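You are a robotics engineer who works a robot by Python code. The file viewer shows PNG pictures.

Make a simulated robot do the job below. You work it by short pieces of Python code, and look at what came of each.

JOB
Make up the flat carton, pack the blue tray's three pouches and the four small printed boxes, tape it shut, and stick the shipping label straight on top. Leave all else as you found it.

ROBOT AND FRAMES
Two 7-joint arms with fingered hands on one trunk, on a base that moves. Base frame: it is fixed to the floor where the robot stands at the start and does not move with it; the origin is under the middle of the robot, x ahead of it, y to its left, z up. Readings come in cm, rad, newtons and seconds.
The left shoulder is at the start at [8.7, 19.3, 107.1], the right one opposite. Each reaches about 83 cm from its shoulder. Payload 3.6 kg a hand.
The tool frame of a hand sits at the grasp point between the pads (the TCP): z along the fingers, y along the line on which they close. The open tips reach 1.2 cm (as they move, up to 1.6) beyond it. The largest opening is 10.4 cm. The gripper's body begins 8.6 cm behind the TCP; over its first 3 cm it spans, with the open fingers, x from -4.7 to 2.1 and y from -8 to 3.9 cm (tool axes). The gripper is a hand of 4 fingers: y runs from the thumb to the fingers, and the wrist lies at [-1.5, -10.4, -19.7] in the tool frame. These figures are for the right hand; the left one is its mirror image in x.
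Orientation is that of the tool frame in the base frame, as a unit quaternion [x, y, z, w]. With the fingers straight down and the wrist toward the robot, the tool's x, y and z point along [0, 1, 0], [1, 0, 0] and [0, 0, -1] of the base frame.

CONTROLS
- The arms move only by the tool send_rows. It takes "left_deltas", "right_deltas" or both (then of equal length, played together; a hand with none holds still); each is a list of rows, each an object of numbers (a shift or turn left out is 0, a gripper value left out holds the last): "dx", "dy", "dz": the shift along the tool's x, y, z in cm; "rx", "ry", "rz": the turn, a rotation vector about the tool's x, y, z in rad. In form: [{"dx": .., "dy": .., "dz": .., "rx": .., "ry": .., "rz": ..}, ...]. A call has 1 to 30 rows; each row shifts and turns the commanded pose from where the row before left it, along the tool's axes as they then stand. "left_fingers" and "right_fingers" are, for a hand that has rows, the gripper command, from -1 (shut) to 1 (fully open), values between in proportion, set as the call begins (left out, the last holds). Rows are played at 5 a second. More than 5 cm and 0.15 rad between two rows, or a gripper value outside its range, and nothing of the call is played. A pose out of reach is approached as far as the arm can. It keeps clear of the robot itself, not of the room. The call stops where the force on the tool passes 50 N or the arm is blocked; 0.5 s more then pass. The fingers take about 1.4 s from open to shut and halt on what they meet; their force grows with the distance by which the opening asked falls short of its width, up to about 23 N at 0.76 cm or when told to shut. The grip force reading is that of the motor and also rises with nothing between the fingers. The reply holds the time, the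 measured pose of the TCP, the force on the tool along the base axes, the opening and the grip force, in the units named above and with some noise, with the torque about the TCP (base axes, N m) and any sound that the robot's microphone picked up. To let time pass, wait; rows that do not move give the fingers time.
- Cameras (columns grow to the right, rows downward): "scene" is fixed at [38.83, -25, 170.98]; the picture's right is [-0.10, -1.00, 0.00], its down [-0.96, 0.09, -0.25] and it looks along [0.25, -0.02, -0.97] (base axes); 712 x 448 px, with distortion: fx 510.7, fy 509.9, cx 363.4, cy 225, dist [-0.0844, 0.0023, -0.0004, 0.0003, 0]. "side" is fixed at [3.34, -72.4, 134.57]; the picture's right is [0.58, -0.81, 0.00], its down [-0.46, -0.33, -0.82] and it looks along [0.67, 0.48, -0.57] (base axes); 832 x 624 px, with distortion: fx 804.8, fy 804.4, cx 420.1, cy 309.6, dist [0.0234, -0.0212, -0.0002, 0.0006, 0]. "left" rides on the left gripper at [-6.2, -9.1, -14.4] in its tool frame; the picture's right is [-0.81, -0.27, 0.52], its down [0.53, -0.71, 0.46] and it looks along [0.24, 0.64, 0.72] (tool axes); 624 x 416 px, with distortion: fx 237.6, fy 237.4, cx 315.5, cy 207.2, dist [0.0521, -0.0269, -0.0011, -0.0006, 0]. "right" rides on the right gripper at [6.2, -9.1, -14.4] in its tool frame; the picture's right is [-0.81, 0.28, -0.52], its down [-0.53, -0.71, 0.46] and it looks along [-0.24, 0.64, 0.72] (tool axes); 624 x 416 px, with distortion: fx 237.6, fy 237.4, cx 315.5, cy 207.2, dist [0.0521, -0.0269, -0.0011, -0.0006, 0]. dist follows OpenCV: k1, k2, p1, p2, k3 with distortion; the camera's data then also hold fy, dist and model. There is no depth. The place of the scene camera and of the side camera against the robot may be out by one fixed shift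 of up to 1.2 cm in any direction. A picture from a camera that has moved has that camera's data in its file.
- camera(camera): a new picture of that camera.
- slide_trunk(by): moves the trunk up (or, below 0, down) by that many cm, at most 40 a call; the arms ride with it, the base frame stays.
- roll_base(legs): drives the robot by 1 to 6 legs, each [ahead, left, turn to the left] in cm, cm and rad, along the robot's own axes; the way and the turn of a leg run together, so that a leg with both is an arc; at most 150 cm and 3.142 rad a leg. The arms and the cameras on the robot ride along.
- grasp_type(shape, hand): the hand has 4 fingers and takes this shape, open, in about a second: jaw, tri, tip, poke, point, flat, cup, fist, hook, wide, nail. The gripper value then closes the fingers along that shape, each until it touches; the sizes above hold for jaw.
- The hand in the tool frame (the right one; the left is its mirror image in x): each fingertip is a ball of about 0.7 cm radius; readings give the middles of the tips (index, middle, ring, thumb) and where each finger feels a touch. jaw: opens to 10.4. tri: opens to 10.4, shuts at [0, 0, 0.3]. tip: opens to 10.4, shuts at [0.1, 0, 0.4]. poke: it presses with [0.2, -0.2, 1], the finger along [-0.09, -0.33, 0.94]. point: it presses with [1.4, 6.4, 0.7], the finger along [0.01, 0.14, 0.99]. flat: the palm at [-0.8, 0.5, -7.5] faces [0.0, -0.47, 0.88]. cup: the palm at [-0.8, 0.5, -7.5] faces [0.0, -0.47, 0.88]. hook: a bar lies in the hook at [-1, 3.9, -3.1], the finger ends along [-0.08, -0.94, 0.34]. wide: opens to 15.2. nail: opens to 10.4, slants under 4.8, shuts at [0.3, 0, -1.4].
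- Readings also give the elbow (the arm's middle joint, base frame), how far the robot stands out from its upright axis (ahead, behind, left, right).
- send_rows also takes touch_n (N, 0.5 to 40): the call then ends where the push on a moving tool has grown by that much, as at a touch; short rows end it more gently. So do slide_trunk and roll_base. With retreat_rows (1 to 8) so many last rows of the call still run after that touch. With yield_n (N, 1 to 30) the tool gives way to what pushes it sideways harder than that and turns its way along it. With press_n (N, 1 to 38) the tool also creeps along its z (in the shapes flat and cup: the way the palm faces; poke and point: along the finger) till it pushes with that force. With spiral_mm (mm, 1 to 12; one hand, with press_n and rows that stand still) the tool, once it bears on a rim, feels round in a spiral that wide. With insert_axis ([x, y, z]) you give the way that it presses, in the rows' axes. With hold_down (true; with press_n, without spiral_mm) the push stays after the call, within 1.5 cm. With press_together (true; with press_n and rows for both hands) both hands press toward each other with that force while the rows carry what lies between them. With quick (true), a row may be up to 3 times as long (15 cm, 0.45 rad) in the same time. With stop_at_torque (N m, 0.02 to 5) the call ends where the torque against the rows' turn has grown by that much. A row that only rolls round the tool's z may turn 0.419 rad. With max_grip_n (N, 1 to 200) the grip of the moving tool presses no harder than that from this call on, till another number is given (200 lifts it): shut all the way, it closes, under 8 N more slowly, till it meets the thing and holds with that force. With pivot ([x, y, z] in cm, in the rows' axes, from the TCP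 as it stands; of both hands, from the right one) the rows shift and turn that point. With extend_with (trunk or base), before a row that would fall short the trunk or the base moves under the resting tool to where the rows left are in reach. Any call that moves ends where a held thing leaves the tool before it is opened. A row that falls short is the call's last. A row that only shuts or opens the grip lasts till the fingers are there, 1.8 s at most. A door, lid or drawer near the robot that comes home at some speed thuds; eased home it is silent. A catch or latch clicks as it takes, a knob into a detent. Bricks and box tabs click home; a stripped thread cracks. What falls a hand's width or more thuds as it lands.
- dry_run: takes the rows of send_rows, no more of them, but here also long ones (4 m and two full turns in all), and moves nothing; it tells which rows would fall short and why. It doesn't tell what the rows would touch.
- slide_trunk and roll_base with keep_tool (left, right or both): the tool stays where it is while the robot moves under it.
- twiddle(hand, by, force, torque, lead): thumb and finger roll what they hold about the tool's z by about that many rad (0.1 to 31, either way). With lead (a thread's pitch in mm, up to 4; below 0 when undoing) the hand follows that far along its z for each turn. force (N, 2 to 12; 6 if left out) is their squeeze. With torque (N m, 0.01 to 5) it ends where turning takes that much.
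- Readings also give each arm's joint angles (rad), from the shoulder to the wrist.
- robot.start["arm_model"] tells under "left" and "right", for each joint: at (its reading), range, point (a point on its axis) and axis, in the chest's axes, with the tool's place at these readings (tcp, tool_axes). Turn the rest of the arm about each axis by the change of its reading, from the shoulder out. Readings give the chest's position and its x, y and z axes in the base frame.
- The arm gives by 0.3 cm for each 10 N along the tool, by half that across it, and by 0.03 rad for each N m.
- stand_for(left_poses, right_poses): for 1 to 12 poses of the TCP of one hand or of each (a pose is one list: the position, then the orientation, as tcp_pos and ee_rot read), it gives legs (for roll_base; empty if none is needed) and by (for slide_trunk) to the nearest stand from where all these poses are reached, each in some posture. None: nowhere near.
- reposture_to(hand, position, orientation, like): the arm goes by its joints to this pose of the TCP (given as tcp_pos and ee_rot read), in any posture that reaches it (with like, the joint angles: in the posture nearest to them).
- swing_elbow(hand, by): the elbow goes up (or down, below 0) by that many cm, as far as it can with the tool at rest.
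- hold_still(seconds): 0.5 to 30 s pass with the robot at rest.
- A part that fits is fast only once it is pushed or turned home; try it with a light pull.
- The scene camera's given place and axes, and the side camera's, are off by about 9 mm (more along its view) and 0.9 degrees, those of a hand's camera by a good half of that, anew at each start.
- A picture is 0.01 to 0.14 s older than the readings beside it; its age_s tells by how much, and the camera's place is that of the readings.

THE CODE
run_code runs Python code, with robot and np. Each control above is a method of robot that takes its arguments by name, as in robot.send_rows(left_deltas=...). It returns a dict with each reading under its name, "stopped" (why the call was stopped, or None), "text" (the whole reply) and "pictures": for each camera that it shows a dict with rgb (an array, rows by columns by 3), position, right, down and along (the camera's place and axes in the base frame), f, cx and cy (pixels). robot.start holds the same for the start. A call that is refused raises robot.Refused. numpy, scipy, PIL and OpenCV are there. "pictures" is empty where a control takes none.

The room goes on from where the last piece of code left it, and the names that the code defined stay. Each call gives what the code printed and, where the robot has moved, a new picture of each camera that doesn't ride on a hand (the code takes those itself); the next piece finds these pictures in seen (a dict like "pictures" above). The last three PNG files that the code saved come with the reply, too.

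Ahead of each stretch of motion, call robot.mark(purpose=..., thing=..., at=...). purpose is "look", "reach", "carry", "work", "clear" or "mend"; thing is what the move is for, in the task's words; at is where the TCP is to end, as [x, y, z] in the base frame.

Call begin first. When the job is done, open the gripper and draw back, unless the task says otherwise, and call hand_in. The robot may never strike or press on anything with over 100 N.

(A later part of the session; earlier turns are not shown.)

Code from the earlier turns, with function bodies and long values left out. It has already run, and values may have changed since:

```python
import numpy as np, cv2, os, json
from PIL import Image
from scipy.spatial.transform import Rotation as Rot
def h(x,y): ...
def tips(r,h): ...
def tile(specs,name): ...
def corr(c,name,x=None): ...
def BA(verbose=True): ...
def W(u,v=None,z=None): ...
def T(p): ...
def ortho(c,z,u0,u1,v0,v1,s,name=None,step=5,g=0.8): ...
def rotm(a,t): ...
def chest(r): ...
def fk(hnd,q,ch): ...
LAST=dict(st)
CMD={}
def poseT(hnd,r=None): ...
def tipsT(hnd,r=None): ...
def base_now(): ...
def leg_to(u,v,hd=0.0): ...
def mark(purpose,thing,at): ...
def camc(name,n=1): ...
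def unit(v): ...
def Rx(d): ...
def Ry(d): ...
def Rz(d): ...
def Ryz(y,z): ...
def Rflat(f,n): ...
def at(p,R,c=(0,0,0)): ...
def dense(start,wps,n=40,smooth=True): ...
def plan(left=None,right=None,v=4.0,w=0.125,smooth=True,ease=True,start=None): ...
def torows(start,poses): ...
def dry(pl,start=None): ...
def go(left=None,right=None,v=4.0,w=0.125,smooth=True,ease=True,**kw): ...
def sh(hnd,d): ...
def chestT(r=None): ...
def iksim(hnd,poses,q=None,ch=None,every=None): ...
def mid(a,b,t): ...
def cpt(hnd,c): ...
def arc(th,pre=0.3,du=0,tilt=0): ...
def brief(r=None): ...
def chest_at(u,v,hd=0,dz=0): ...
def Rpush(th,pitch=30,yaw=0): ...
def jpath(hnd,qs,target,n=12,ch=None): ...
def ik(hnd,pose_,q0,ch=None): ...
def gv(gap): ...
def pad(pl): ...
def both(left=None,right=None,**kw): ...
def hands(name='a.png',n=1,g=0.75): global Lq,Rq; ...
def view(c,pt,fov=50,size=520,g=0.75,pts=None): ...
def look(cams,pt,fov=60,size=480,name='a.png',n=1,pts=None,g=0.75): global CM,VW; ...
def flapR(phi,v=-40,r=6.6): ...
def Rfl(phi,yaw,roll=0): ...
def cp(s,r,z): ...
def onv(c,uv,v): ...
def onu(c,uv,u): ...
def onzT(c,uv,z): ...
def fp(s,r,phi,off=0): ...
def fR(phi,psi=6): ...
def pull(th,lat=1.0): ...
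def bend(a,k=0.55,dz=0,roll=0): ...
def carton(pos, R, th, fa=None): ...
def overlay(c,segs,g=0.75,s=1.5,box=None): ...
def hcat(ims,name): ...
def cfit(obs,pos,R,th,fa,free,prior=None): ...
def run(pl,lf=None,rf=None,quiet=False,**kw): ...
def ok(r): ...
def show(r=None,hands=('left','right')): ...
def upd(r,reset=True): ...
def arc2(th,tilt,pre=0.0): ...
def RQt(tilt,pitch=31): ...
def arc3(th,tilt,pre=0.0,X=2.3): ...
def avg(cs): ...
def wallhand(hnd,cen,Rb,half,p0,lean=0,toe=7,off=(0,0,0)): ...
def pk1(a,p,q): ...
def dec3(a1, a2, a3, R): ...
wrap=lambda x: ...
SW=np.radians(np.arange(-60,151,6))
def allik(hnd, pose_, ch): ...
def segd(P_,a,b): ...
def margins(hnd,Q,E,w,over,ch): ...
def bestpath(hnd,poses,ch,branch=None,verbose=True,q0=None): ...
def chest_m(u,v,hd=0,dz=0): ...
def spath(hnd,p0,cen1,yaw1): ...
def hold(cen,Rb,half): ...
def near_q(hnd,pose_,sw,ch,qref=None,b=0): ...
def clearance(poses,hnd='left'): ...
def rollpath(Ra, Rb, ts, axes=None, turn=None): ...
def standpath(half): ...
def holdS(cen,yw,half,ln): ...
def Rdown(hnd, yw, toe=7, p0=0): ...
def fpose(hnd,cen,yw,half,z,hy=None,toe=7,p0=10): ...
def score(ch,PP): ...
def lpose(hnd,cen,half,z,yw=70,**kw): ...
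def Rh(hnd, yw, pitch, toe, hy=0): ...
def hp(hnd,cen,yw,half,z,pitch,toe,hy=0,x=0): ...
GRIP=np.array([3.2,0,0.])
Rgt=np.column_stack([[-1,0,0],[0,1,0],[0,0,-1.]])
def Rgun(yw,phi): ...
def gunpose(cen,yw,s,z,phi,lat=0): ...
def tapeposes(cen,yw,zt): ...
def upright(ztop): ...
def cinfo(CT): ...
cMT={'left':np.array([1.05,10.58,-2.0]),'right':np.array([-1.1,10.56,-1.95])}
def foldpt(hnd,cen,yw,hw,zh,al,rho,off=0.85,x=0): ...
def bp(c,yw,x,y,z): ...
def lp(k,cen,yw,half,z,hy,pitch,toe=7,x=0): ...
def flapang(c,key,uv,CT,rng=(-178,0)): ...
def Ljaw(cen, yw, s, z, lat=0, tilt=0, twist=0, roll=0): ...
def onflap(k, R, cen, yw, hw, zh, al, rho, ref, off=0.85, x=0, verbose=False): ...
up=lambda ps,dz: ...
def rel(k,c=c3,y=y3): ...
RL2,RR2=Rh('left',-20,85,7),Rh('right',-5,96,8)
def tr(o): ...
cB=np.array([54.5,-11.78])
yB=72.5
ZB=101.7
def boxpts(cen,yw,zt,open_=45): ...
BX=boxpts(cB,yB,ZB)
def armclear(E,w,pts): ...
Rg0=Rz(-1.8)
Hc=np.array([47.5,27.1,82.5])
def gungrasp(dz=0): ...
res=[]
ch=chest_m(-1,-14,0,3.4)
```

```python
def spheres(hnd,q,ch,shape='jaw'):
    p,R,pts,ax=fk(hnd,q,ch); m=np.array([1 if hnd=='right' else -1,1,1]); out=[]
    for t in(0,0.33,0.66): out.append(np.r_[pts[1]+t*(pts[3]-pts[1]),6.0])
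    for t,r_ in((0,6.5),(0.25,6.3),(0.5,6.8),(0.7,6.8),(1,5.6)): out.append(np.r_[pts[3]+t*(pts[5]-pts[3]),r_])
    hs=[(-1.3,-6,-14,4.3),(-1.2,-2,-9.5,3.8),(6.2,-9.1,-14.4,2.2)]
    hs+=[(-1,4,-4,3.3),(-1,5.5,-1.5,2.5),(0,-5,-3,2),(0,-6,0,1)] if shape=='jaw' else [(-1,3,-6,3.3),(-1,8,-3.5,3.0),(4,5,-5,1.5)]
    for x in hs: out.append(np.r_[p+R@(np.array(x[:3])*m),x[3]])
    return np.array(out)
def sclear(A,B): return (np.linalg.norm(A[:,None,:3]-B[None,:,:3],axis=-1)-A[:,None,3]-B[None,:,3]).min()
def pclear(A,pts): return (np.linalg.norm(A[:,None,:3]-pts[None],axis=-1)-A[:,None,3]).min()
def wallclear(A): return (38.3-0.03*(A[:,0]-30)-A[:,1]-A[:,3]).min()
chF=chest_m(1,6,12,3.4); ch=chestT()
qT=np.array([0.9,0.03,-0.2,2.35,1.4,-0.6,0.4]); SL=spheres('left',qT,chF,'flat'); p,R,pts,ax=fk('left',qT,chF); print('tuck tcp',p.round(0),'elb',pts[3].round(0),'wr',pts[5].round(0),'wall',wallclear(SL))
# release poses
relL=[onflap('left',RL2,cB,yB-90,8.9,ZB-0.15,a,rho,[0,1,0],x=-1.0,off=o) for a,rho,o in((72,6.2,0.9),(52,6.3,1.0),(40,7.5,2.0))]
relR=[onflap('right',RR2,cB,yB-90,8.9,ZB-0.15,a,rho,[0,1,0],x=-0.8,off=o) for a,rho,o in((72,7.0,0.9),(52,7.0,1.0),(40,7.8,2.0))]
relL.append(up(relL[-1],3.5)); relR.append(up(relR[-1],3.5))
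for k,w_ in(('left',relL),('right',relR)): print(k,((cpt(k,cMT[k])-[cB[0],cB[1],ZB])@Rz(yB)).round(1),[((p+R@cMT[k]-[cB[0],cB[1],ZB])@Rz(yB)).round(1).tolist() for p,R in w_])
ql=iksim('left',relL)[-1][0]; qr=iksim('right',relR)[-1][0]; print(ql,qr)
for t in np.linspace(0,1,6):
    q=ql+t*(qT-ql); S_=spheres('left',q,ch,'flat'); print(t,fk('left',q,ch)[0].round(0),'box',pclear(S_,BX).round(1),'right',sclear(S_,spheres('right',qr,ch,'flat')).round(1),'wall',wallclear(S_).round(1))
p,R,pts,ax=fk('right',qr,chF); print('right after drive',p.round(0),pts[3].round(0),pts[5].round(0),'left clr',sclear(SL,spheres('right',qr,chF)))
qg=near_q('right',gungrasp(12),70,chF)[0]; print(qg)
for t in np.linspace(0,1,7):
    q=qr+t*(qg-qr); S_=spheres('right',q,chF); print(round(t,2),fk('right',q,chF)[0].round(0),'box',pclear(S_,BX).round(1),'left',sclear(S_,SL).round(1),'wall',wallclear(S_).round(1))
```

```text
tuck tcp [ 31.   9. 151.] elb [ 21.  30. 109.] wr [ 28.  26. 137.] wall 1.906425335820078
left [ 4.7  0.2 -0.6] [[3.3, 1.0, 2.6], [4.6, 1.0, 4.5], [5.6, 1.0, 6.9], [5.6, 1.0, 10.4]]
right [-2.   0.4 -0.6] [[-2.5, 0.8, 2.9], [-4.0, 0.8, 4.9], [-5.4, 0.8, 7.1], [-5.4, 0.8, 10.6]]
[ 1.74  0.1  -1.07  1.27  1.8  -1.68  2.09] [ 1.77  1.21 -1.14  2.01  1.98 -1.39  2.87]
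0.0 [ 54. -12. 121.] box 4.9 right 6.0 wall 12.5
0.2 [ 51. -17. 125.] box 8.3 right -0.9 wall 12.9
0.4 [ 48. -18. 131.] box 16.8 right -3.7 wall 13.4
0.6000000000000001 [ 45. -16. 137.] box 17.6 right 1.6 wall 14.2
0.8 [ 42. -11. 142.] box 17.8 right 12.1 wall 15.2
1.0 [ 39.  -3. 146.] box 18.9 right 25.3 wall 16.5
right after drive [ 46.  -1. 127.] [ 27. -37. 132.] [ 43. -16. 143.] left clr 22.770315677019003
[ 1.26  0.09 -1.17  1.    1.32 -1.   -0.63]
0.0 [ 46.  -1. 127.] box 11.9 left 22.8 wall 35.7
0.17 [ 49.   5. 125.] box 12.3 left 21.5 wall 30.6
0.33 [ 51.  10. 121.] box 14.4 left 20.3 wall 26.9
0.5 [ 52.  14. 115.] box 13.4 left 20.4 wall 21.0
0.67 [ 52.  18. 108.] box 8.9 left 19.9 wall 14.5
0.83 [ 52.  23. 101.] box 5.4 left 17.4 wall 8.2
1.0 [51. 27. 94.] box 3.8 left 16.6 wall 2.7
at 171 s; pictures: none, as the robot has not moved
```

```python
relL2=relL[:3]+[at(bp(cB,yB,9,2,ZB+12),RL2,cMT['left']),at(bp(cB,yB,15,5,ZB+17),Rh('left',-25,70,7),cMT['left'])]
relR2=relR[:3]+[at(bp(cB,yB,-6,0.8,ZB+9.5),RR2,cMT['right']),at(bp(cB,yB,-6,0.5,ZB+10.5),Rh('right',10,92,8),cMT['right'])]
ql=iksim('left',relL2)[-1][0]; qr=iksim('right',relR2)[-1][0]; print(ql,qr)
qT=np.array([0.9,0.0,-0.22,2.35,1.4,-0.6,0.4])
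for t in np.linspace(0,1,6):
    q=ql+t*(qT-ql); S_=spheres('left',q,ch,'flat'); print(t,fk('left',q,ch)[0].round(0),'box',pclear(S_,BX).round(1),'right',sclear(S_,spheres('right',qr,ch,'flat')).round(1),'wall',wallclear(S_).round(1))
pl=plan(left=relL2,right=relR2,v=2.2); d=dry(pl)
if 'every row is in reach' in d['text']:
    mark('clear','long flaps of the carton',relR2[-1][0])
    r=run(pl); brief()
```

```text
[ 1.75  0.45 -0.93  1.53  1.9  -1.67  1.92] [ 1.75  1.2  -1.12  1.99  2.04 -1.45  2.59]
0.0 [ 50.  -0. 128.] box 15.7 right 17.0 wall 3.1
0.2 [ 48.  -7. 129.] box 13.9 right 8.3 wall 5.2
0.4 [ 46. -11. 133.] box 19.8 right 3.3 wall 7.7
0.6000000000000001 [ 43. -12. 137.] box 21.1 right 5.9 wall 10.6
0.8 [ 41. -10. 142.] box 19.1 right 13.8 wall 13.8
1.0 [ 38.  -4. 146.] box 18.2 right 25.2 wall 17.4
every row is in reach
t 174.5 
L p [ 50.03  -0.03 127.69] y [ 0.44  0.19 -0.88] z [-0.24 -0.92 -0.32] F [-0.3 -0.3 -0.7] M [0.02 0.03 0.01] gap 9.62 0.1 elb [ 29.  29. 127.] q [ 1.75  0.48 -0.93  1.56  1.92 -1.64  1.91] touch 
R p [ 52.62 -11.75 121.63] y [ 0.03 -0.32 -0.95] z [-0.19  0.93 -0.32] F [ 0.1  0.5 -0.4] M [0.   0.   0.01] gap 0.01 0.1 elb [ 41. -50. 127.] q [ 1.68  1.21 -1.03  2.    2.04 -1.46  2.59] touch 
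t 174.5 FL [-0.3 -0.3 -0.7] FR [ 0.1  0.5 -0.4] L None R None None []
at 175 s; pictures: scene, side
```

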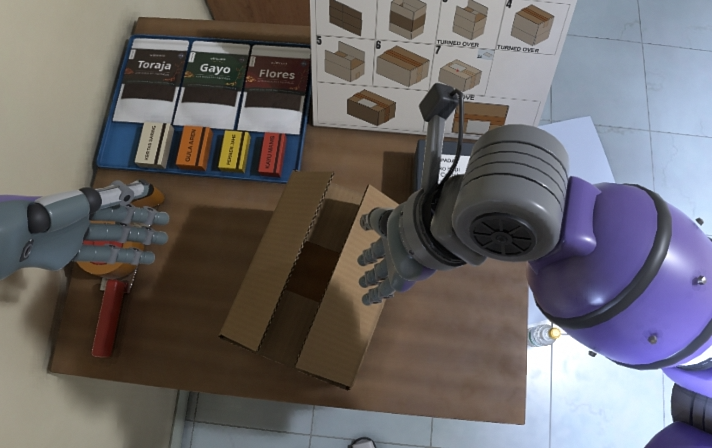

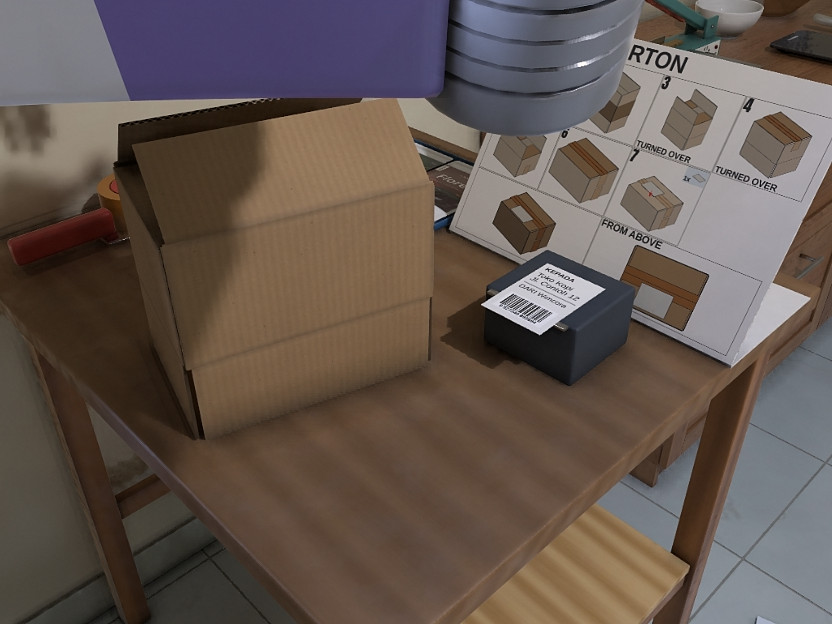

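```python
def quatW(R): return [float(x) for x in Rot.from_matrix(W(R.T).T).as_quat()]
def repost(hnd,pose,like=None):
    kw=dict(hand=hnd,position=[float(x) for x in W(pose[0])],orientation=quatW(pose[1]))
    if like is not None: kw['like']=[float(x) for x in like]
    r=robot.reposture_to(**kw); upd(r); show(r,(hnd,)); return r
print(quatW(CMD['left'][1]),LAST['left_ee_rot'])
pT=fk('left',qT,chestT())[:2]
mark('clear','carton',pT[0])
r=repost('left',pT,qT); print(LAST['stands out'])
```

```text
[0.31266821477308254, 0.7537826388497795, -0.5777892464235624, -0.014488186793677651] [0.315, 0.747, -0.585, -0.008]
Traceback (most recent call last):
  File "code123", line 10, in <module>
    r=repost('left',pT,qT); print(LAST['stands out'])
  File "code123", line 6, in repost
    r=robot.reposture_to(**kw); upd(r); show(r,(hnd,)); return r
Refused: it found no way there; nothing moved
at 175 s; pictures: scene, side
```

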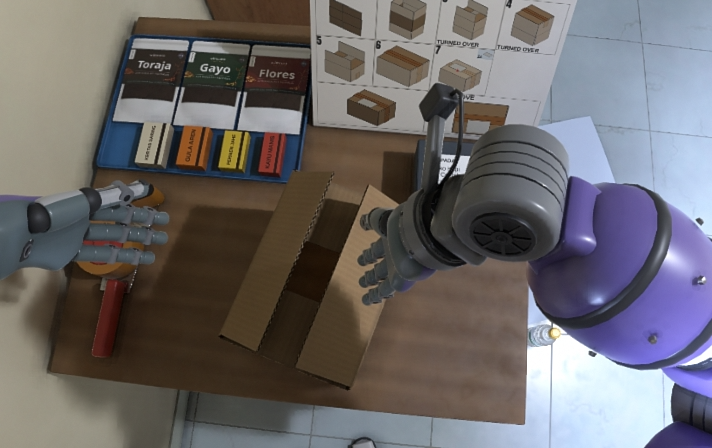

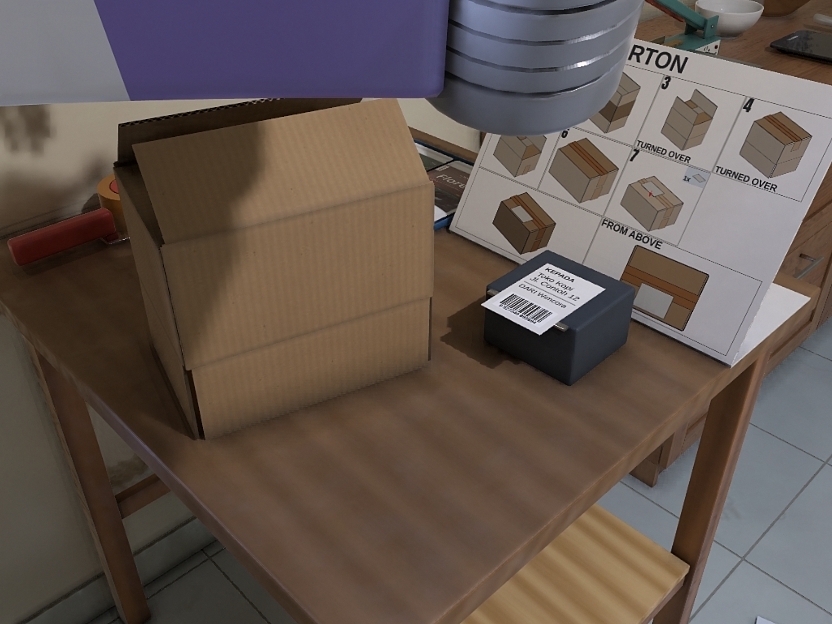

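```python
ql=np.array(LAST['left_joint angles']); qr=np.array(LAST['right_joint angles']); ch=chestT(); SR=spheres('right',qr,ch,'flat')
qg=near_q('right',gungrasp(12),70,chF)[0]
cands=[]
for q1 in(0.7,0.9,1.1):
  for q3 in(-0.25,-0.1):
    for q4 in(2.1,2.35):
      for q5 in(1.9,2.4):
        for q6 in(-0.4,-0.9):
          for q7 in(0.4,1.0):
            qT_=np.array([q1,0.03,q3,q4,q5,q6,q7]); SL=spheres('left',qT_,chF,'flat')
            c1=min(sclear(spheres('left',ql+t*(qT_-ql),ch,'flat'),SR) for t in(0.2,0.4,0.6,0.8))
            c2_=min(sclear(spheres('right',qr+t*(qg-qr),chF),SL) for t in(0,0.3,0.6,1))
            cands.append((round(c1,1),round(c2_,1),round(wallclear(SL),1),qT_.tolist(),fk('left',qT_,ch)[0].round(0)))
for c in sorted([c for c in cands if c[1]>9 and c[2]>1.4],key=lambda c:-c[0])[:12]: print(c)
```

```text
(np.float64(6.0), np.float64(17.1), np.float64(1.6), [0.9, 0.03, -0.1, 2.35, 2.4, -0.4, 0.4], array([ 28.,   7., 152.]))
(np.float64(6.0), np.float64(17.1), np.float64(1.6), [0.9, 0.03, -0.1, 2.35, 2.4, -0.9, 0.4], array([ 23.,   1., 145.]))
(np.float64(5.9), np.float64(17.1), np.float64(1.6), [0.9, 0.03, -0.1, 2.35, 2.4, -0.4, 1.0], array([ 29.,   9., 153.]))
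(np.float64(5.9), np.float64(17.1), np.float64(1.6), [0.9, 0.03, -0.1, 2.35, 2.4, -0.9, 1.0], array([ 23.,   2., 147.]))
(np.float64(5.4), np.float64(13.9), np.float64(1.6), [0.7, 0.03, -0.1, 2.1, 1.9, -0.4, 0.4], array([ 47.,   9., 141.]))
(np.float64(5.4), np.float64(17.1), np.float64(1.6), [0.9, 0.03, -0.1, 2.35, 1.9, -0.4, 0.4], array([ 33.,   4., 151.]))
(np.float64(5.2), np.float64(17.3), np.float64(2.5), [0.7, 0.03, -0.1, 2.35, 2.4, -0.9, 1.0], array([ 26.,   3., 144.]))
(np.float64(5.1), np.float64(13.9), np.float64(1.6), [0.7, 0.03, -0.1, 2.1, 1.9, -0.4, 1.0], array([ 47.,  11., 142.]))
(np.float64(5.1), np.float64(17.3), np.float64(2.5), [0.7, 0.03, -0.1, 2.35, 2.4, -0.4, 0.4], array([ 32.,   9., 147.]))
(np.float64(5.1), np.float64(17.1), np.float64(1.6), [0.9, 0.03, -0.1, 2.35, 1.9, -0.4, 1.0], array([ 32.,   6., 152.]))
(np.float64(5.0), np.float64(13.9), np.float64(1.6), [0.7, 0.03, -0.1, 2.1, 2.4, -0.4, 0.4], array([ 43.,  12., 143.]))
(np.float64(5.0), np.float64(17.3), np.float64(2.5), [0.7, 0.03, -0.1, 2.35, 2.4, -0.9, 0.4], array([ 26.,   2., 142.]))
at 175 s; pictures: none, as the robot has not moved
```

```python
done=False
for qT_ in([0.7,0.03,-0.1,2.1,1.9,-0.4,0.4],[0.7,0.03,-0.1,2.1,1.9,-0.4,1.0],[0.7,0.05,-0.1,2.1,2.4,-0.5,0.8],[0.9,0.03,-0.1,2.35,2.4,-0.4,0.4]):
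    pT=fk('left',np.array(qT_),chestT())[:2]; mark('clear','carton',pT[0])
    try:
        r=repost('left',pT,qT_); done=True; print(qT_); break
    except robot.Refused as e: print(qT_,e)
print(LAST['stands out'])
```

```text
[0.7, 0.03, -0.1, 2.1, 1.9, -0.4, 0.4] it found no way there; nothing moved
[0.7, 0.03, -0.1, 2.1, 1.9, -0.4, 1.0] it found no way there; nothing moved
[0.7, 0.05, -0.1, 2.1, 2.4, -0.5, 0.8] it found no way there; nothing moved
[0.9, 0.03, -0.1, 2.35, 2.4, -0.4, 0.4] it found no way there; nothing moved
[52.6, 26.0, 39.3, 54.8]
at 175 s; pictures: scene, side
```

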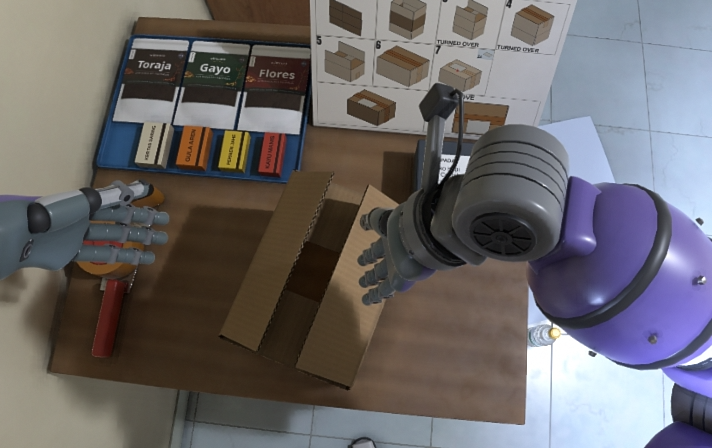

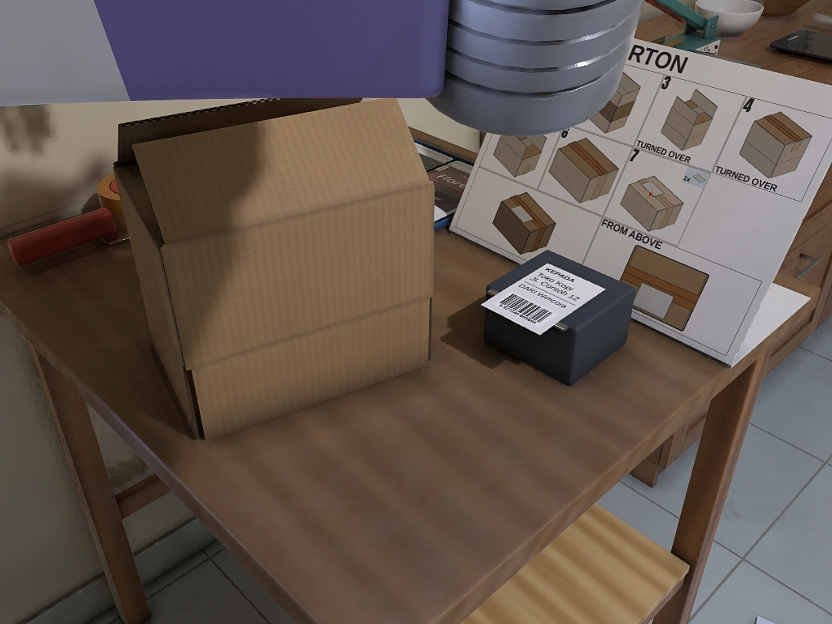

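```python
def tryrows(hnd,qs,ch=None,verbose=True,other=None):
    ch=ch or chestT(); tgt=fk(hnd,np.array(qs[-1]),ch)[:2]; ps=jpath(hnd,[np.array(LAST[hnd+'_joint angles'])]+list(qs),tgt,n=10)
    o=iksim(hnd,ps); wc=[wallclear(spheres(hnd,x[0],ch,'flat')) for x in o]
    oc=[sclear(spheres(hnd,x[0],ch,'flat'),other) for x in o] if other is not None else [0]
    if verbose: print(qs,'-> q',o[-1][0].round(2),'elb',o[-1][2].round(0),'wr',o[-1][3].round(0),'tcp',tgt[0].round(0),'wall %.1f'%min(wc),'other %.1f'%min(oc),'err %.1f'%max(x[1] for x in o),'wall at stand %.1f'%wallclear(spheres(hnd,o[-1][0],chF,'flat')))
    return ps,o
for qs in([[0.7,0.03,-0.1,2.1,1.9,-0.4,0.4]],[[1.2,0.2,-0.5,1.6,1.9,-0.7,1.6],[0.7,0.03,-0.1,2.1,1.9,-0.4,0.4]],[[1.2,0.1,-0.4,1.5,1.9,-0.6,1.8],[0.9,0.0,-0.1,1.9,1.9,-0.5,1.2]],[[1.2,0.1,-0.4,1.5,1.5,-0.9,1.8],[0.9,0.0,-0.1,1.9,1.2,-0.8,1.0]],[[1.3,0.1,-0.4,1.5,2.3,-0.9,1.5],[1.1,0.0,-0.1,1.8,2.5,-0.7,0.6]]):
    tryrows('left',qs,other=SR)
```

```text
[[0.7, 0.03, -0.1, 2.1, 1.9, -0.4, 0.4]] -> q [ 0.7   0.   -0.08  2.1   1.87 -0.43  0.42] elb [ 20.  14. 100.] wr [ 39.  18. 122.] tcp [ 47.   9. 141.] wall 3.2 other 5.2 err 0.0 wall at stand 1.8
[[1.2, 0.2, -0.5, 1.6, 1.9, -0.7, 1.6], [0.7, 0.03, -0.1, 2.1, 1.9, -0.4, 0.4]] -> q [ 0.69 -0.04 -0.05  2.1   1.82 -0.47  0.45] elb [ 21.  12. 100.] wr [ 39.  18. 122.] tcp [ 47.   9. 141.] wall 3.1 other 9.5 err 0.0 wall at stand 2.2
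[[1.2, 0.1, -0.4, 1.5, 1.9, -0.6, 1.8], [0.9, 0.0, -0.1, 1.9, 1.9, -0.5, 1.2]] -> q [ 0.9   0.03 -0.12  1.9   1.94 -0.47  1.18] elb [ 25.  16. 104.] wr [ 44.  19. 126.] tcp [ 52.  11. 145.] wall 3.4 other 9.5 err 0.0 wall at stand 1.0
[[1.2, 0.1, -0.4, 1.5, 1.5, -0.9, 1.8], [0.9, 0.0, -0.1, 1.9, 1.2, -0.8, 1.0]] -> q [ 1.07  0.49 -0.56  1.9   1.23 -0.27  1.37] elb [ 22.  28. 110.] wr [ 44.  19. 126.] tcp [ 58.   5. 136.] wall 3.2 other 11.4 err 0.0 wall at stand -10.9
[[1.3, 0.1, -0.4, 1.5, 2.3, -0.9, 1.5], [1.1, 0.0, -0.1, 1.8, 2.5, -0.7, 0.6]] -> q [ 1.09 -0.09 -0.02  1.8   2.34 -0.77  0.71] elb [ 30.  14. 109.] wr [ 46.  19. 132.] tcp [ 43.  10. 152.] wall 3.4 other 6.4 err 0.0 wall at stand 0.9
at 175 s; pictures: none, as the robot has not moved
```

```python
ps,o=tryrows('left',[[1.2,0.2,-0.5,1.6,1.9,-0.7,1.6],[0.7,0.03,-0.1,2.15,1.9,-0.5,0.4]],other=SR)
pl=plan(left=ps,v=4.5,w=0.14); print(len(pl['left'])); d=dry(pl)
if 'every row is in reach' in d['text']:
    mark('clear','carton',ps[-1][0]); r=run(pl); print(LAST['stands out'])
    print(wallclear(spheres('left',np.array(LAST['left_joint angles']),chF,'flat')))
```

```text
[[1.2, 0.2, -0.5, 1.6, 1.9, -0.7, 1.6], [0.7, 0.03, -0.1, 2.15, 1.9, -0.5, 0.4]] -> q [ 0.7  -0.02 -0.07  2.15  1.85 -0.55  0.43] elb [ 21.  13. 100.] wr [ 38.  17. 123.] tcp [ 45.   6. 141.] wall 3.1 other 9.7 err 0.0 wall at stand 2.2
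21
every row is in reach
  off left [-0.13  0.57 -0.19] 0.021
t 179.2 
L p [ 44.71   6.91 141.13] y [0.73 0.42 0.54] z [ 0.02 -0.8   0.6 ] F [ 0.6  0.2 -0.4] M [-0.01 -0.01  0.02] gap 9.62 0.1 elb [ 19.  17. 101.] q [ 0.69  0.12 -0.14  2.14  2.09 -0.41  0.26] touch 
[51.2, 26.0, 28.5, 54.8]
0.2589187517056786
at 179 s; pictures: scene, side
```

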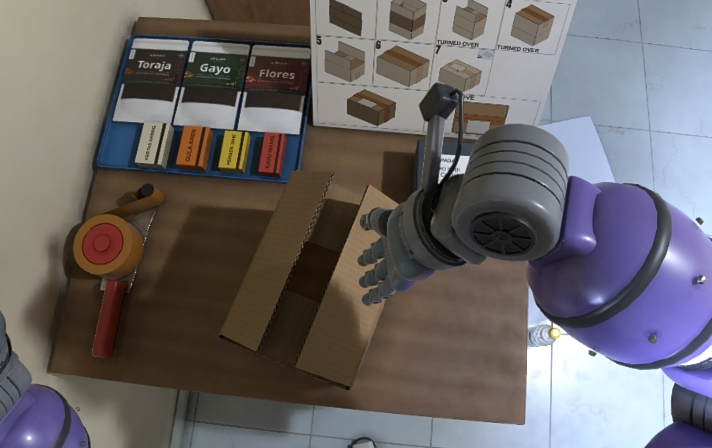

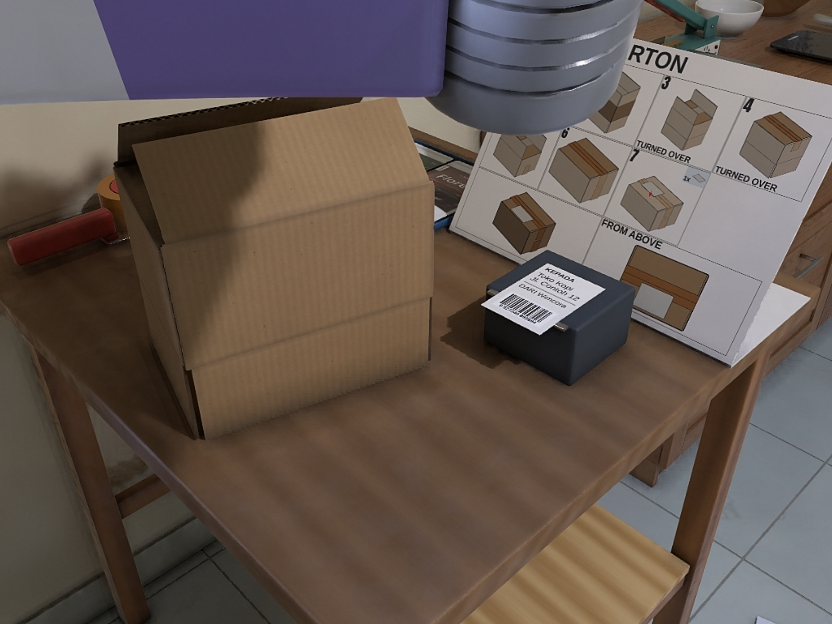

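```python
qL=np.array(LAST['left_joint angles']); res=[]
BX=boxpts(cB,yB,ZB,47)
for u in(1,2.5,4,5.5,7):
  for v in(3,4.5,6,7):
    for hd in(0,4,8,12):
        ch=chest_m(u,v,hd,3.4); wc=wallclear(spheres('left',qL,ch,'flat'))
        if wc<2.0: continue
        p=gungrasp(-0.6); Q,E,w_,ov=allik('right',p,ch)
        if ov>0 or Q[0,0,3]<0.4: continue
        cl_=[pclear(spheres('right',Q[i,0],ch),BX) for i in range(len(SW)) if round(np.degrees(SW[i])) in(42,66,90,108)]
        res.append((round(min(cl_),1),np.round(cl_,1).tolist(),u,v,hd,round(wc,1),round(Q[0,0,3],2)))
for x in sorted(res,reverse=True)[:10]: print(x)
```

```text
(np.float64(2.8), [2.9, 2.8, 3.0, 3.3], 4, 3, 12, np.float64(3.2), np.float64(0.41))
(np.float64(2.6), [2.8, 2.6, 2.8, 3.3], 5.5, 6, 4, np.float64(2.3), np.float64(0.51))
(np.float64(2.5), [2.8, 2.5, 2.8, 3.2], 7, 6, 0, np.float64(3.5), np.float64(0.5))
(np.float64(2.0), [2.4, 2.0, 2.4, 3.0], 7, 7, 0, np.float64(2.5), np.float64(0.6))
(np.float64(1.8), [2.0, 1.8, 2.1, 2.8], 5.5, 4.5, 8, np.float64(2.7), np.float64(0.57))
(np.float64(1.8), [2.0, 1.8, 2.1, 2.7], 7, 4.5, 4, np.float64(3.8), np.float64(0.56))
(np.float64(1.2), [1.5, 1.2, 1.7, 2.5], 7, 6, 4, np.float64(2.3), np.float64(0.68))
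(np.float64(1.1), [1.4, 1.1, 1.6, 2.3], 7, 3, 8, np.float64(4.1), np.float64(0.61))
(np.float64(1.1), [1.4, 1.1, 1.6, 2.3], 5.5, 3, 12, np.float64(3.1), np.float64(0.62))
(np.float64(0.6), [0.9, 0.6, 1.0, 1.9], 7, 4.5, 8, np.float64(2.6), np.float64(0.72))
at 179 s; pictures: none, as the robot has not moved
```

```python
mark('reach','tape gun',gungrasp()[0])
r=robot.slide_trunk(by=3.3); upd(r)
lg=leg_to(7,5.8,0.0); print(lg)
r=robot.roll_base(legs=[lg]); upd(r); show(r); print(base_now(),chestT()[0],LAST['stands out'])
```

```text
[0.9741533667854604, 17.421793170368726, -0.34458897417550105]
t 182.8 
L p [ 46.75  11.21 144.34] y [0.83 0.15 0.54] z [-0.25 -0.76  0.6 ] F [ 0.6 -0.  -0.3] M [0.04 0.02 0.01] gap 9.62 0.1 elb [ 24.  24. 105.] q [ 0.61 -0.06 -0.03  2.03  1.94 -0.61  0.33] touch 
R p [ 47.76  -9.05 125.  ] y [-0.08 -0.31 -0.95] z [ 0.14  0.94 -0.32] F [0.1 0.8 0.3] M [-0.01 -0.02 -0.01] gap 0.01 0.0 elb [ 24. -39. 127.] q [ 1.33  1.06 -0.74  1.9   1.92 -1.61  2.61] touch 
(array([7.15, 5.96]), np.float64(-0.0014110258244989793)) [  5.54   6.26 131.28] [51.2, 26.0, 26.0, 53.1]
at 183 s; pictures: scene, side
```

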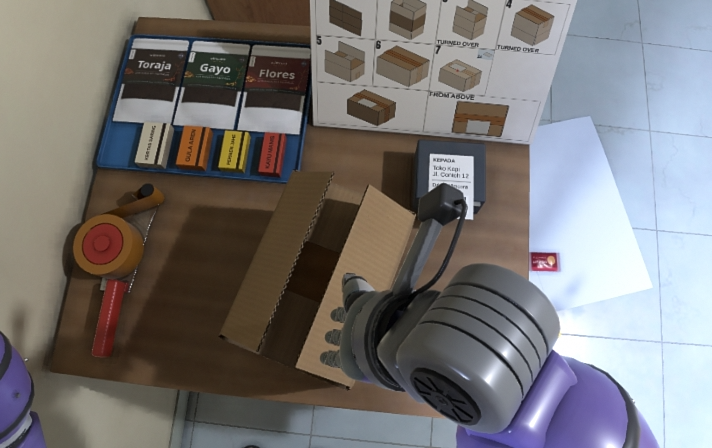

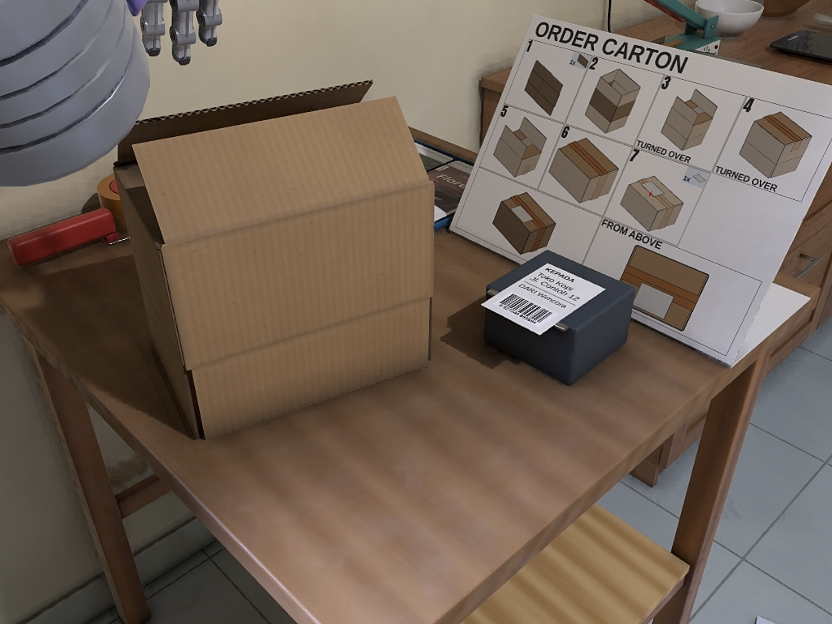

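```python
ch=chestT(); SL=spheres('left',np.array(LAST['left_joint angles']),ch,'flat'); qr=np.array(LAST['right_joint angles'])
pg=gungrasp(11); qg=near_q('right',pg,84,ch)[0]; print(qg)
ps=jpath('right',[qr,qg],pg,n=16); o=iksim('right',ps+[gungrasp(6),gungrasp(-0.6)])
for i,x in enumerate(o):
    if i%3==0 or i>=len(o)-3:
        S_=spheres('right',x[0],ch); print(i,x[0].round(2),'err %.1f'%x[1],fk('right',x[0],ch)[0].round(0),'box %.1f left %.1f wall %.1f'%(pclear(S_,BX),sclear(S_,SL),wallclear(S_)))
pl=plan(right=ps,v=4.5,w=0.14); print(len(pl['right']))
d=dry({'right':pl['right']+[gungrasp(6),gungrasp(-0.6)]})
```

```text
[ 1.27 -0.1  -1.46  0.94  1.5  -0.88 -0.64]
0 [ 1.31  0.97 -0.76  1.84  1.88 -1.58  2.42] err 0.0 [ 49.  -7. 124.] box 9.2 left 18.5 wall 41.6
3 [ 1.25  0.72 -0.81  1.66  1.75 -1.5   1.81] err 0.0 [ 52.   1. 119.] box 7.0 left 14.8 wall 35.2
6 [ 1.21  0.49 -0.89  1.48  1.62 -1.4   1.2 ] err 0.0 [ 52.   8. 113.] box 9.5 left 11.7 wall 27.5
9 [ 1.18  0.28 -0.99  1.3   1.5  -1.29  0.58] err 0.0 [ 52.  15. 106.] box 5.0 left 9.8 wall 18.4
12 [ 1.17  0.07 -1.12  1.12  1.39 -1.15 -0.05] err 0.0 [51. 21. 99.] box 2.8 left 5.2 wall 10.0
15 [ 1.17 -0.13 -1.26  0.94  1.31 -0.99 -0.67] err 0.0 [51. 27. 94.] box 3.9 left 3.7 wall 2.7
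16 [ 1.11 -0.19 -1.28  0.76  1.35 -0.91 -0.82] err 0.0 [51. 27. 89.] box 3.8 left 4.7 wall 2.7
17 [ 1.08 -0.4  -1.19  0.16  1.53 -0.81 -1.3 ] err 2.5 [51. 24. 81.] box 3.7 left 5.0 wall 5.2
25
right hand would fall short: row 27 (row 27: joint 2 at its end (1 is at the shoulder); short by 0.8 cm and 0.0 rad; the last pose is in reach with the trunk moved by -5.0 cm; with extend_with the robot looks for a place from which the rows are in reach)
at 183 s; pictures: scene, side
```

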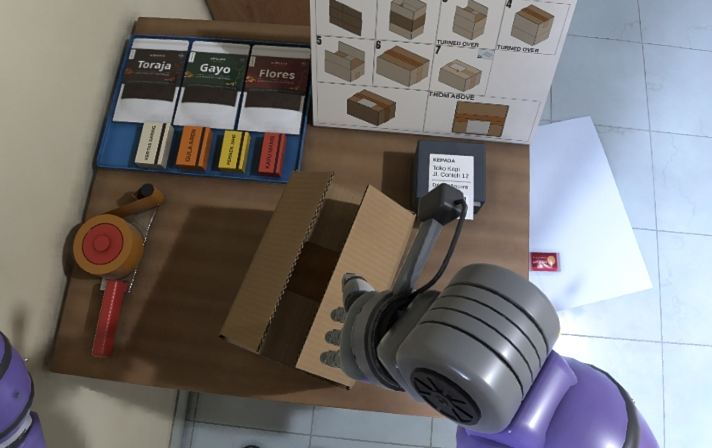

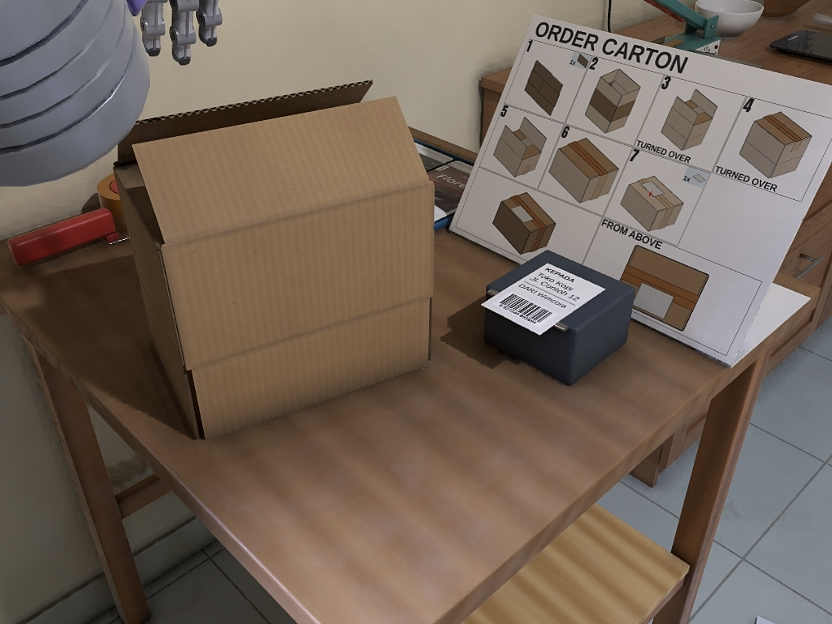

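```python
mark('reach','tape gun',gungrasp()[0])
r=robot.grasp_type(shape='jaw',hand='right'); upd(r,reset=False)
r=run(pl,rf=gv(6.6))
cr=camc('right',3); cs=camc('scene',2); cd=camc('side',2)
look([cr],np.array([56,26,82.]),fov=75,size=900,name='c.png',g=0.6)
```

```text
t 189.2 
R p [50.82 26.75 93.37] y [0.03 1.   0.  ] z [ 0.  0. -1.] F [ 0.  -0.2  0.1] M [ 0.03 -0.01 -0.01] gap 6.63 0.1 elb [ 35.  -7. 117.] q [ 1.23 -0.11 -1.39  0.94  1.43 -0.92 -0.65] touch
at 189 s; pictures: scene, side, c.png
```

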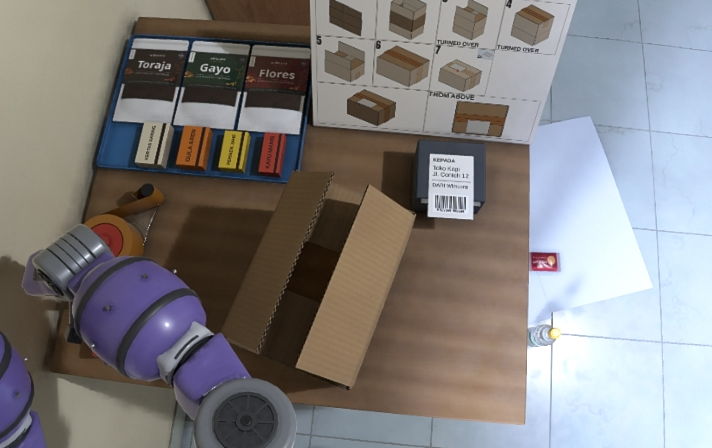

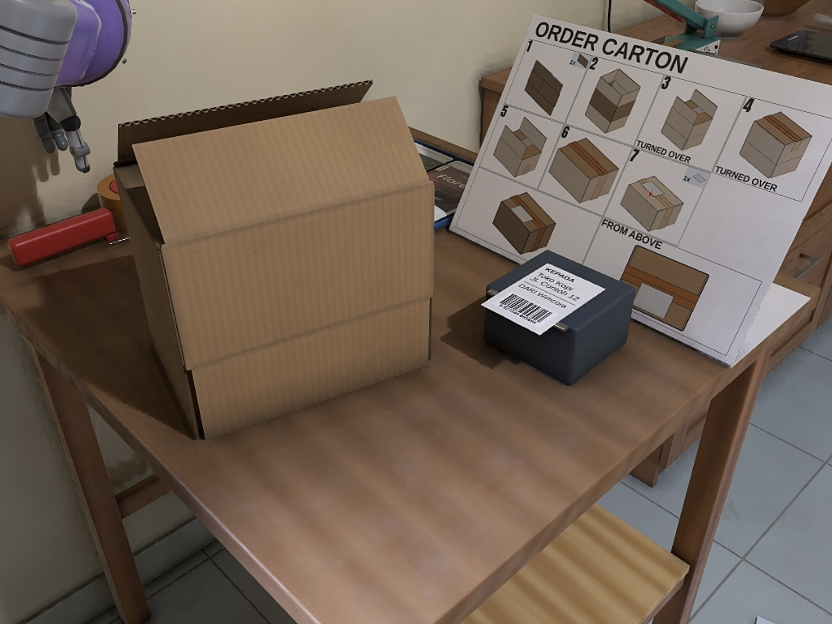

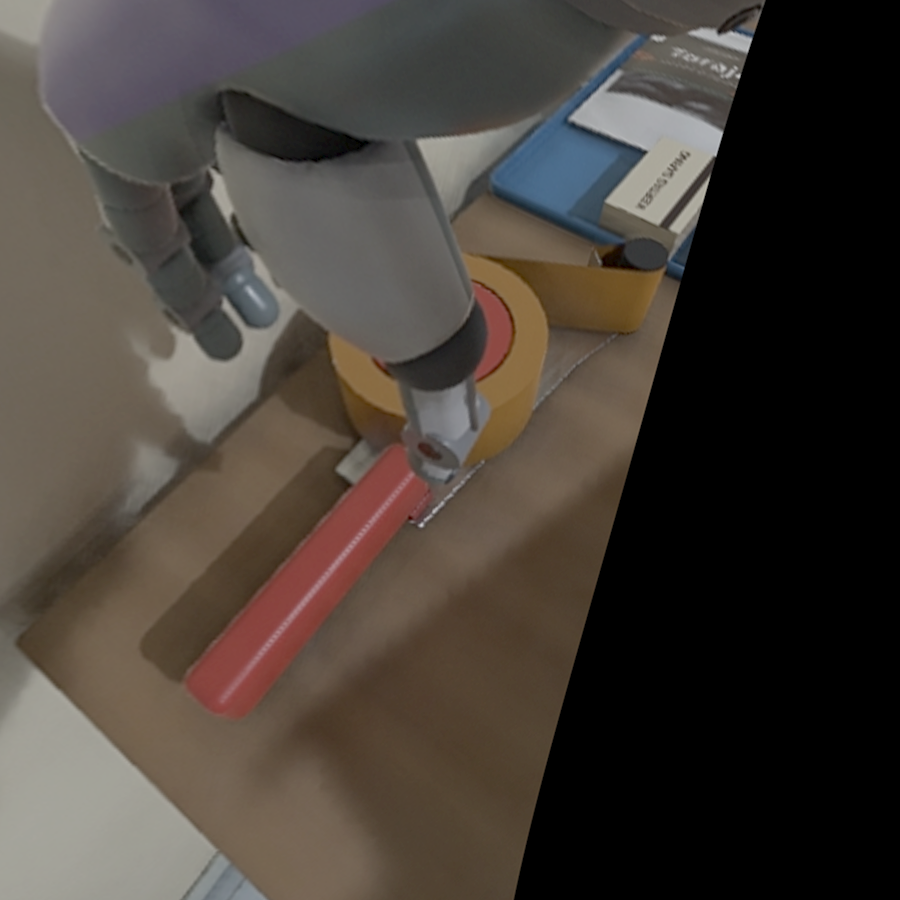

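```python
def boxsegs(c,R,h):
    P=[c+R@(np.array([i,j,k])*h) for i in(-1,1) for j in(-1,1) for k in(-1,1)]
    return [(P[a],P[b]) for a in range(8) for b in range(a) if bin(a^b).count('1')==1]
def circ(c,R,r,n=24): 
    P=[c+R@[r*np.cos(t),r*np.sin(t),0] for t in np.linspace(0,2*np.pi,n+1)]; return list(zip(P[:-1],P[1:]))
def gunsegs(o,G):
    S=boxsegs(o,G,np.array([6.3,1.35,1.5]))
    for z in(-2.4,2.4): S+=circ(o+G@[22.86,-3.45,z],G,1.2,12)+circ(o+G@[12.38,2.65,z],G,5.35)
    S+=[(o+G@[21.74,-0.92,-2.5],o+G@[21.74,-0.92,2.5])]
    return S
S=gunsegs(Hc,Rg0)
a=overlay(VW[0],S,g=1,s=1.3,box=(150,200,720,760))
b=overlay(cd,gunsegs(Hc+[0,0,0.3],Rg0),g=0.6,s=5,box=(0,150,150,295))
Image.fromarray(np.hstack([a[:725],b[:725]])).save('c.png')
```

```text
at 189 s; pictures: c.png
```

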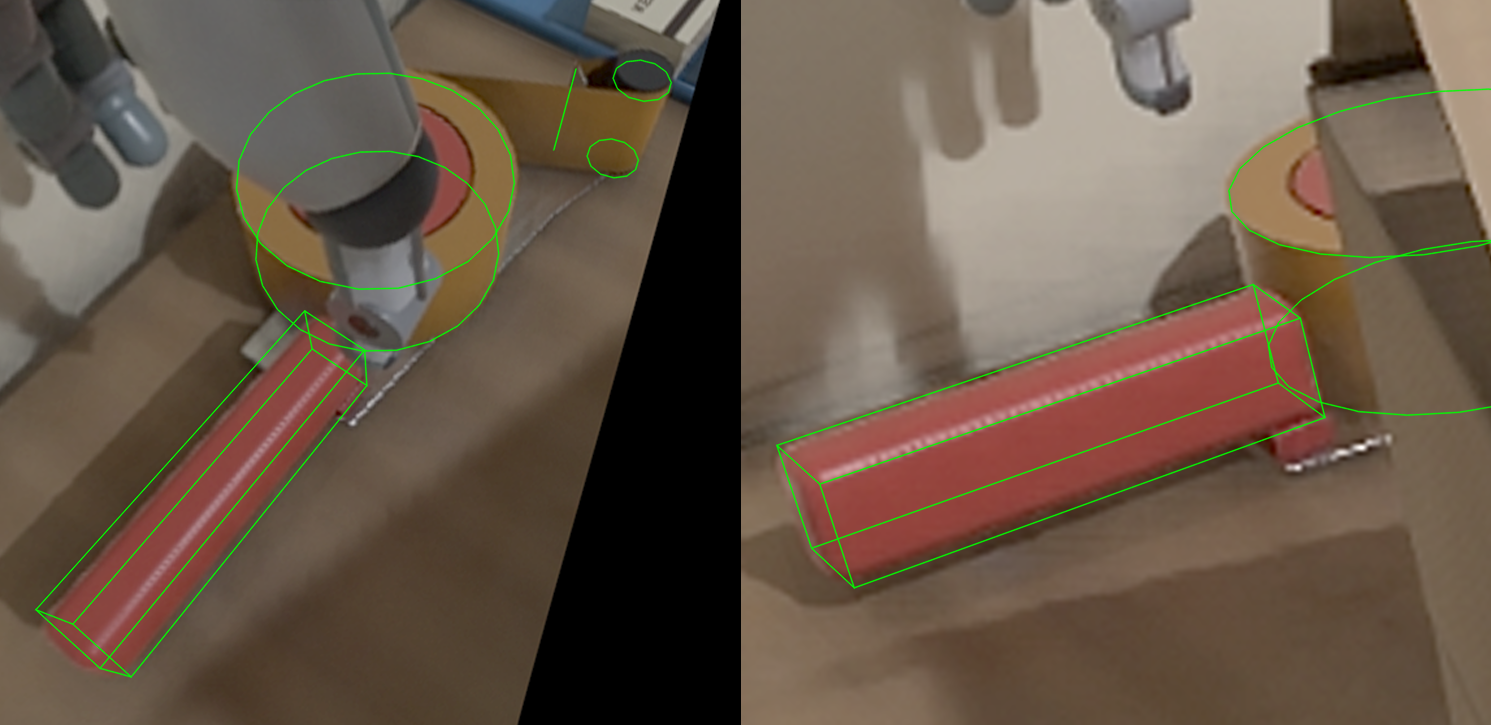

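```python
GRIP=np.array([3.0,0,0.])
g1=gungrasp(1.6); pl=plan(right=[g1],v=2.5); d=dry(pl)
if 'every row is in reach' in d['text']:
    r=ok(run(pl,quiet=True))
    r=robot.slide_trunk(by=-1.6); upd(r); show(r,('right',)); print(tipsT('right')); print(gungrasp()[0]-poseT('right')[0])
    cr=camc('right',3); cd=camc('side',2)
    look([cr],np.array([51,27,82.5]),fov=70,size=725,name='c.png',g=0.6)
    a=overlay(VW[0],gunsegs(Hc,Rg0),g=1,s=1); b=overlay(cd,[],g=0.6,s=5,box=(0,150,150,295))
    Image.fromarray(np.hstack([a[:725],b[:725]])).save('c.png')
```

```text
every row is in reach
t 191.5 
R p [50.81 26.95 82.57] y [0.03 1.   0.  ] z [-0.  0. -1.] F [ 0.4  0.6 -0.1] M [-0.02 -0.02  0.01] gap 6.63 0.1 elb [ 31.  -2. 110.] q [ 0.98 -0.29 -0.88  0.65  0.98 -0.97 -1.  ] touch 
[[50.27 30.98 82.16]
 [52.06 30.9  82.17]
 [53.73 30.89 82.53]
 [50.67 22.87 82.35]]
[-0.31  0.06 -0.07]
at 191 s; pictures: scene, side, c.png
```

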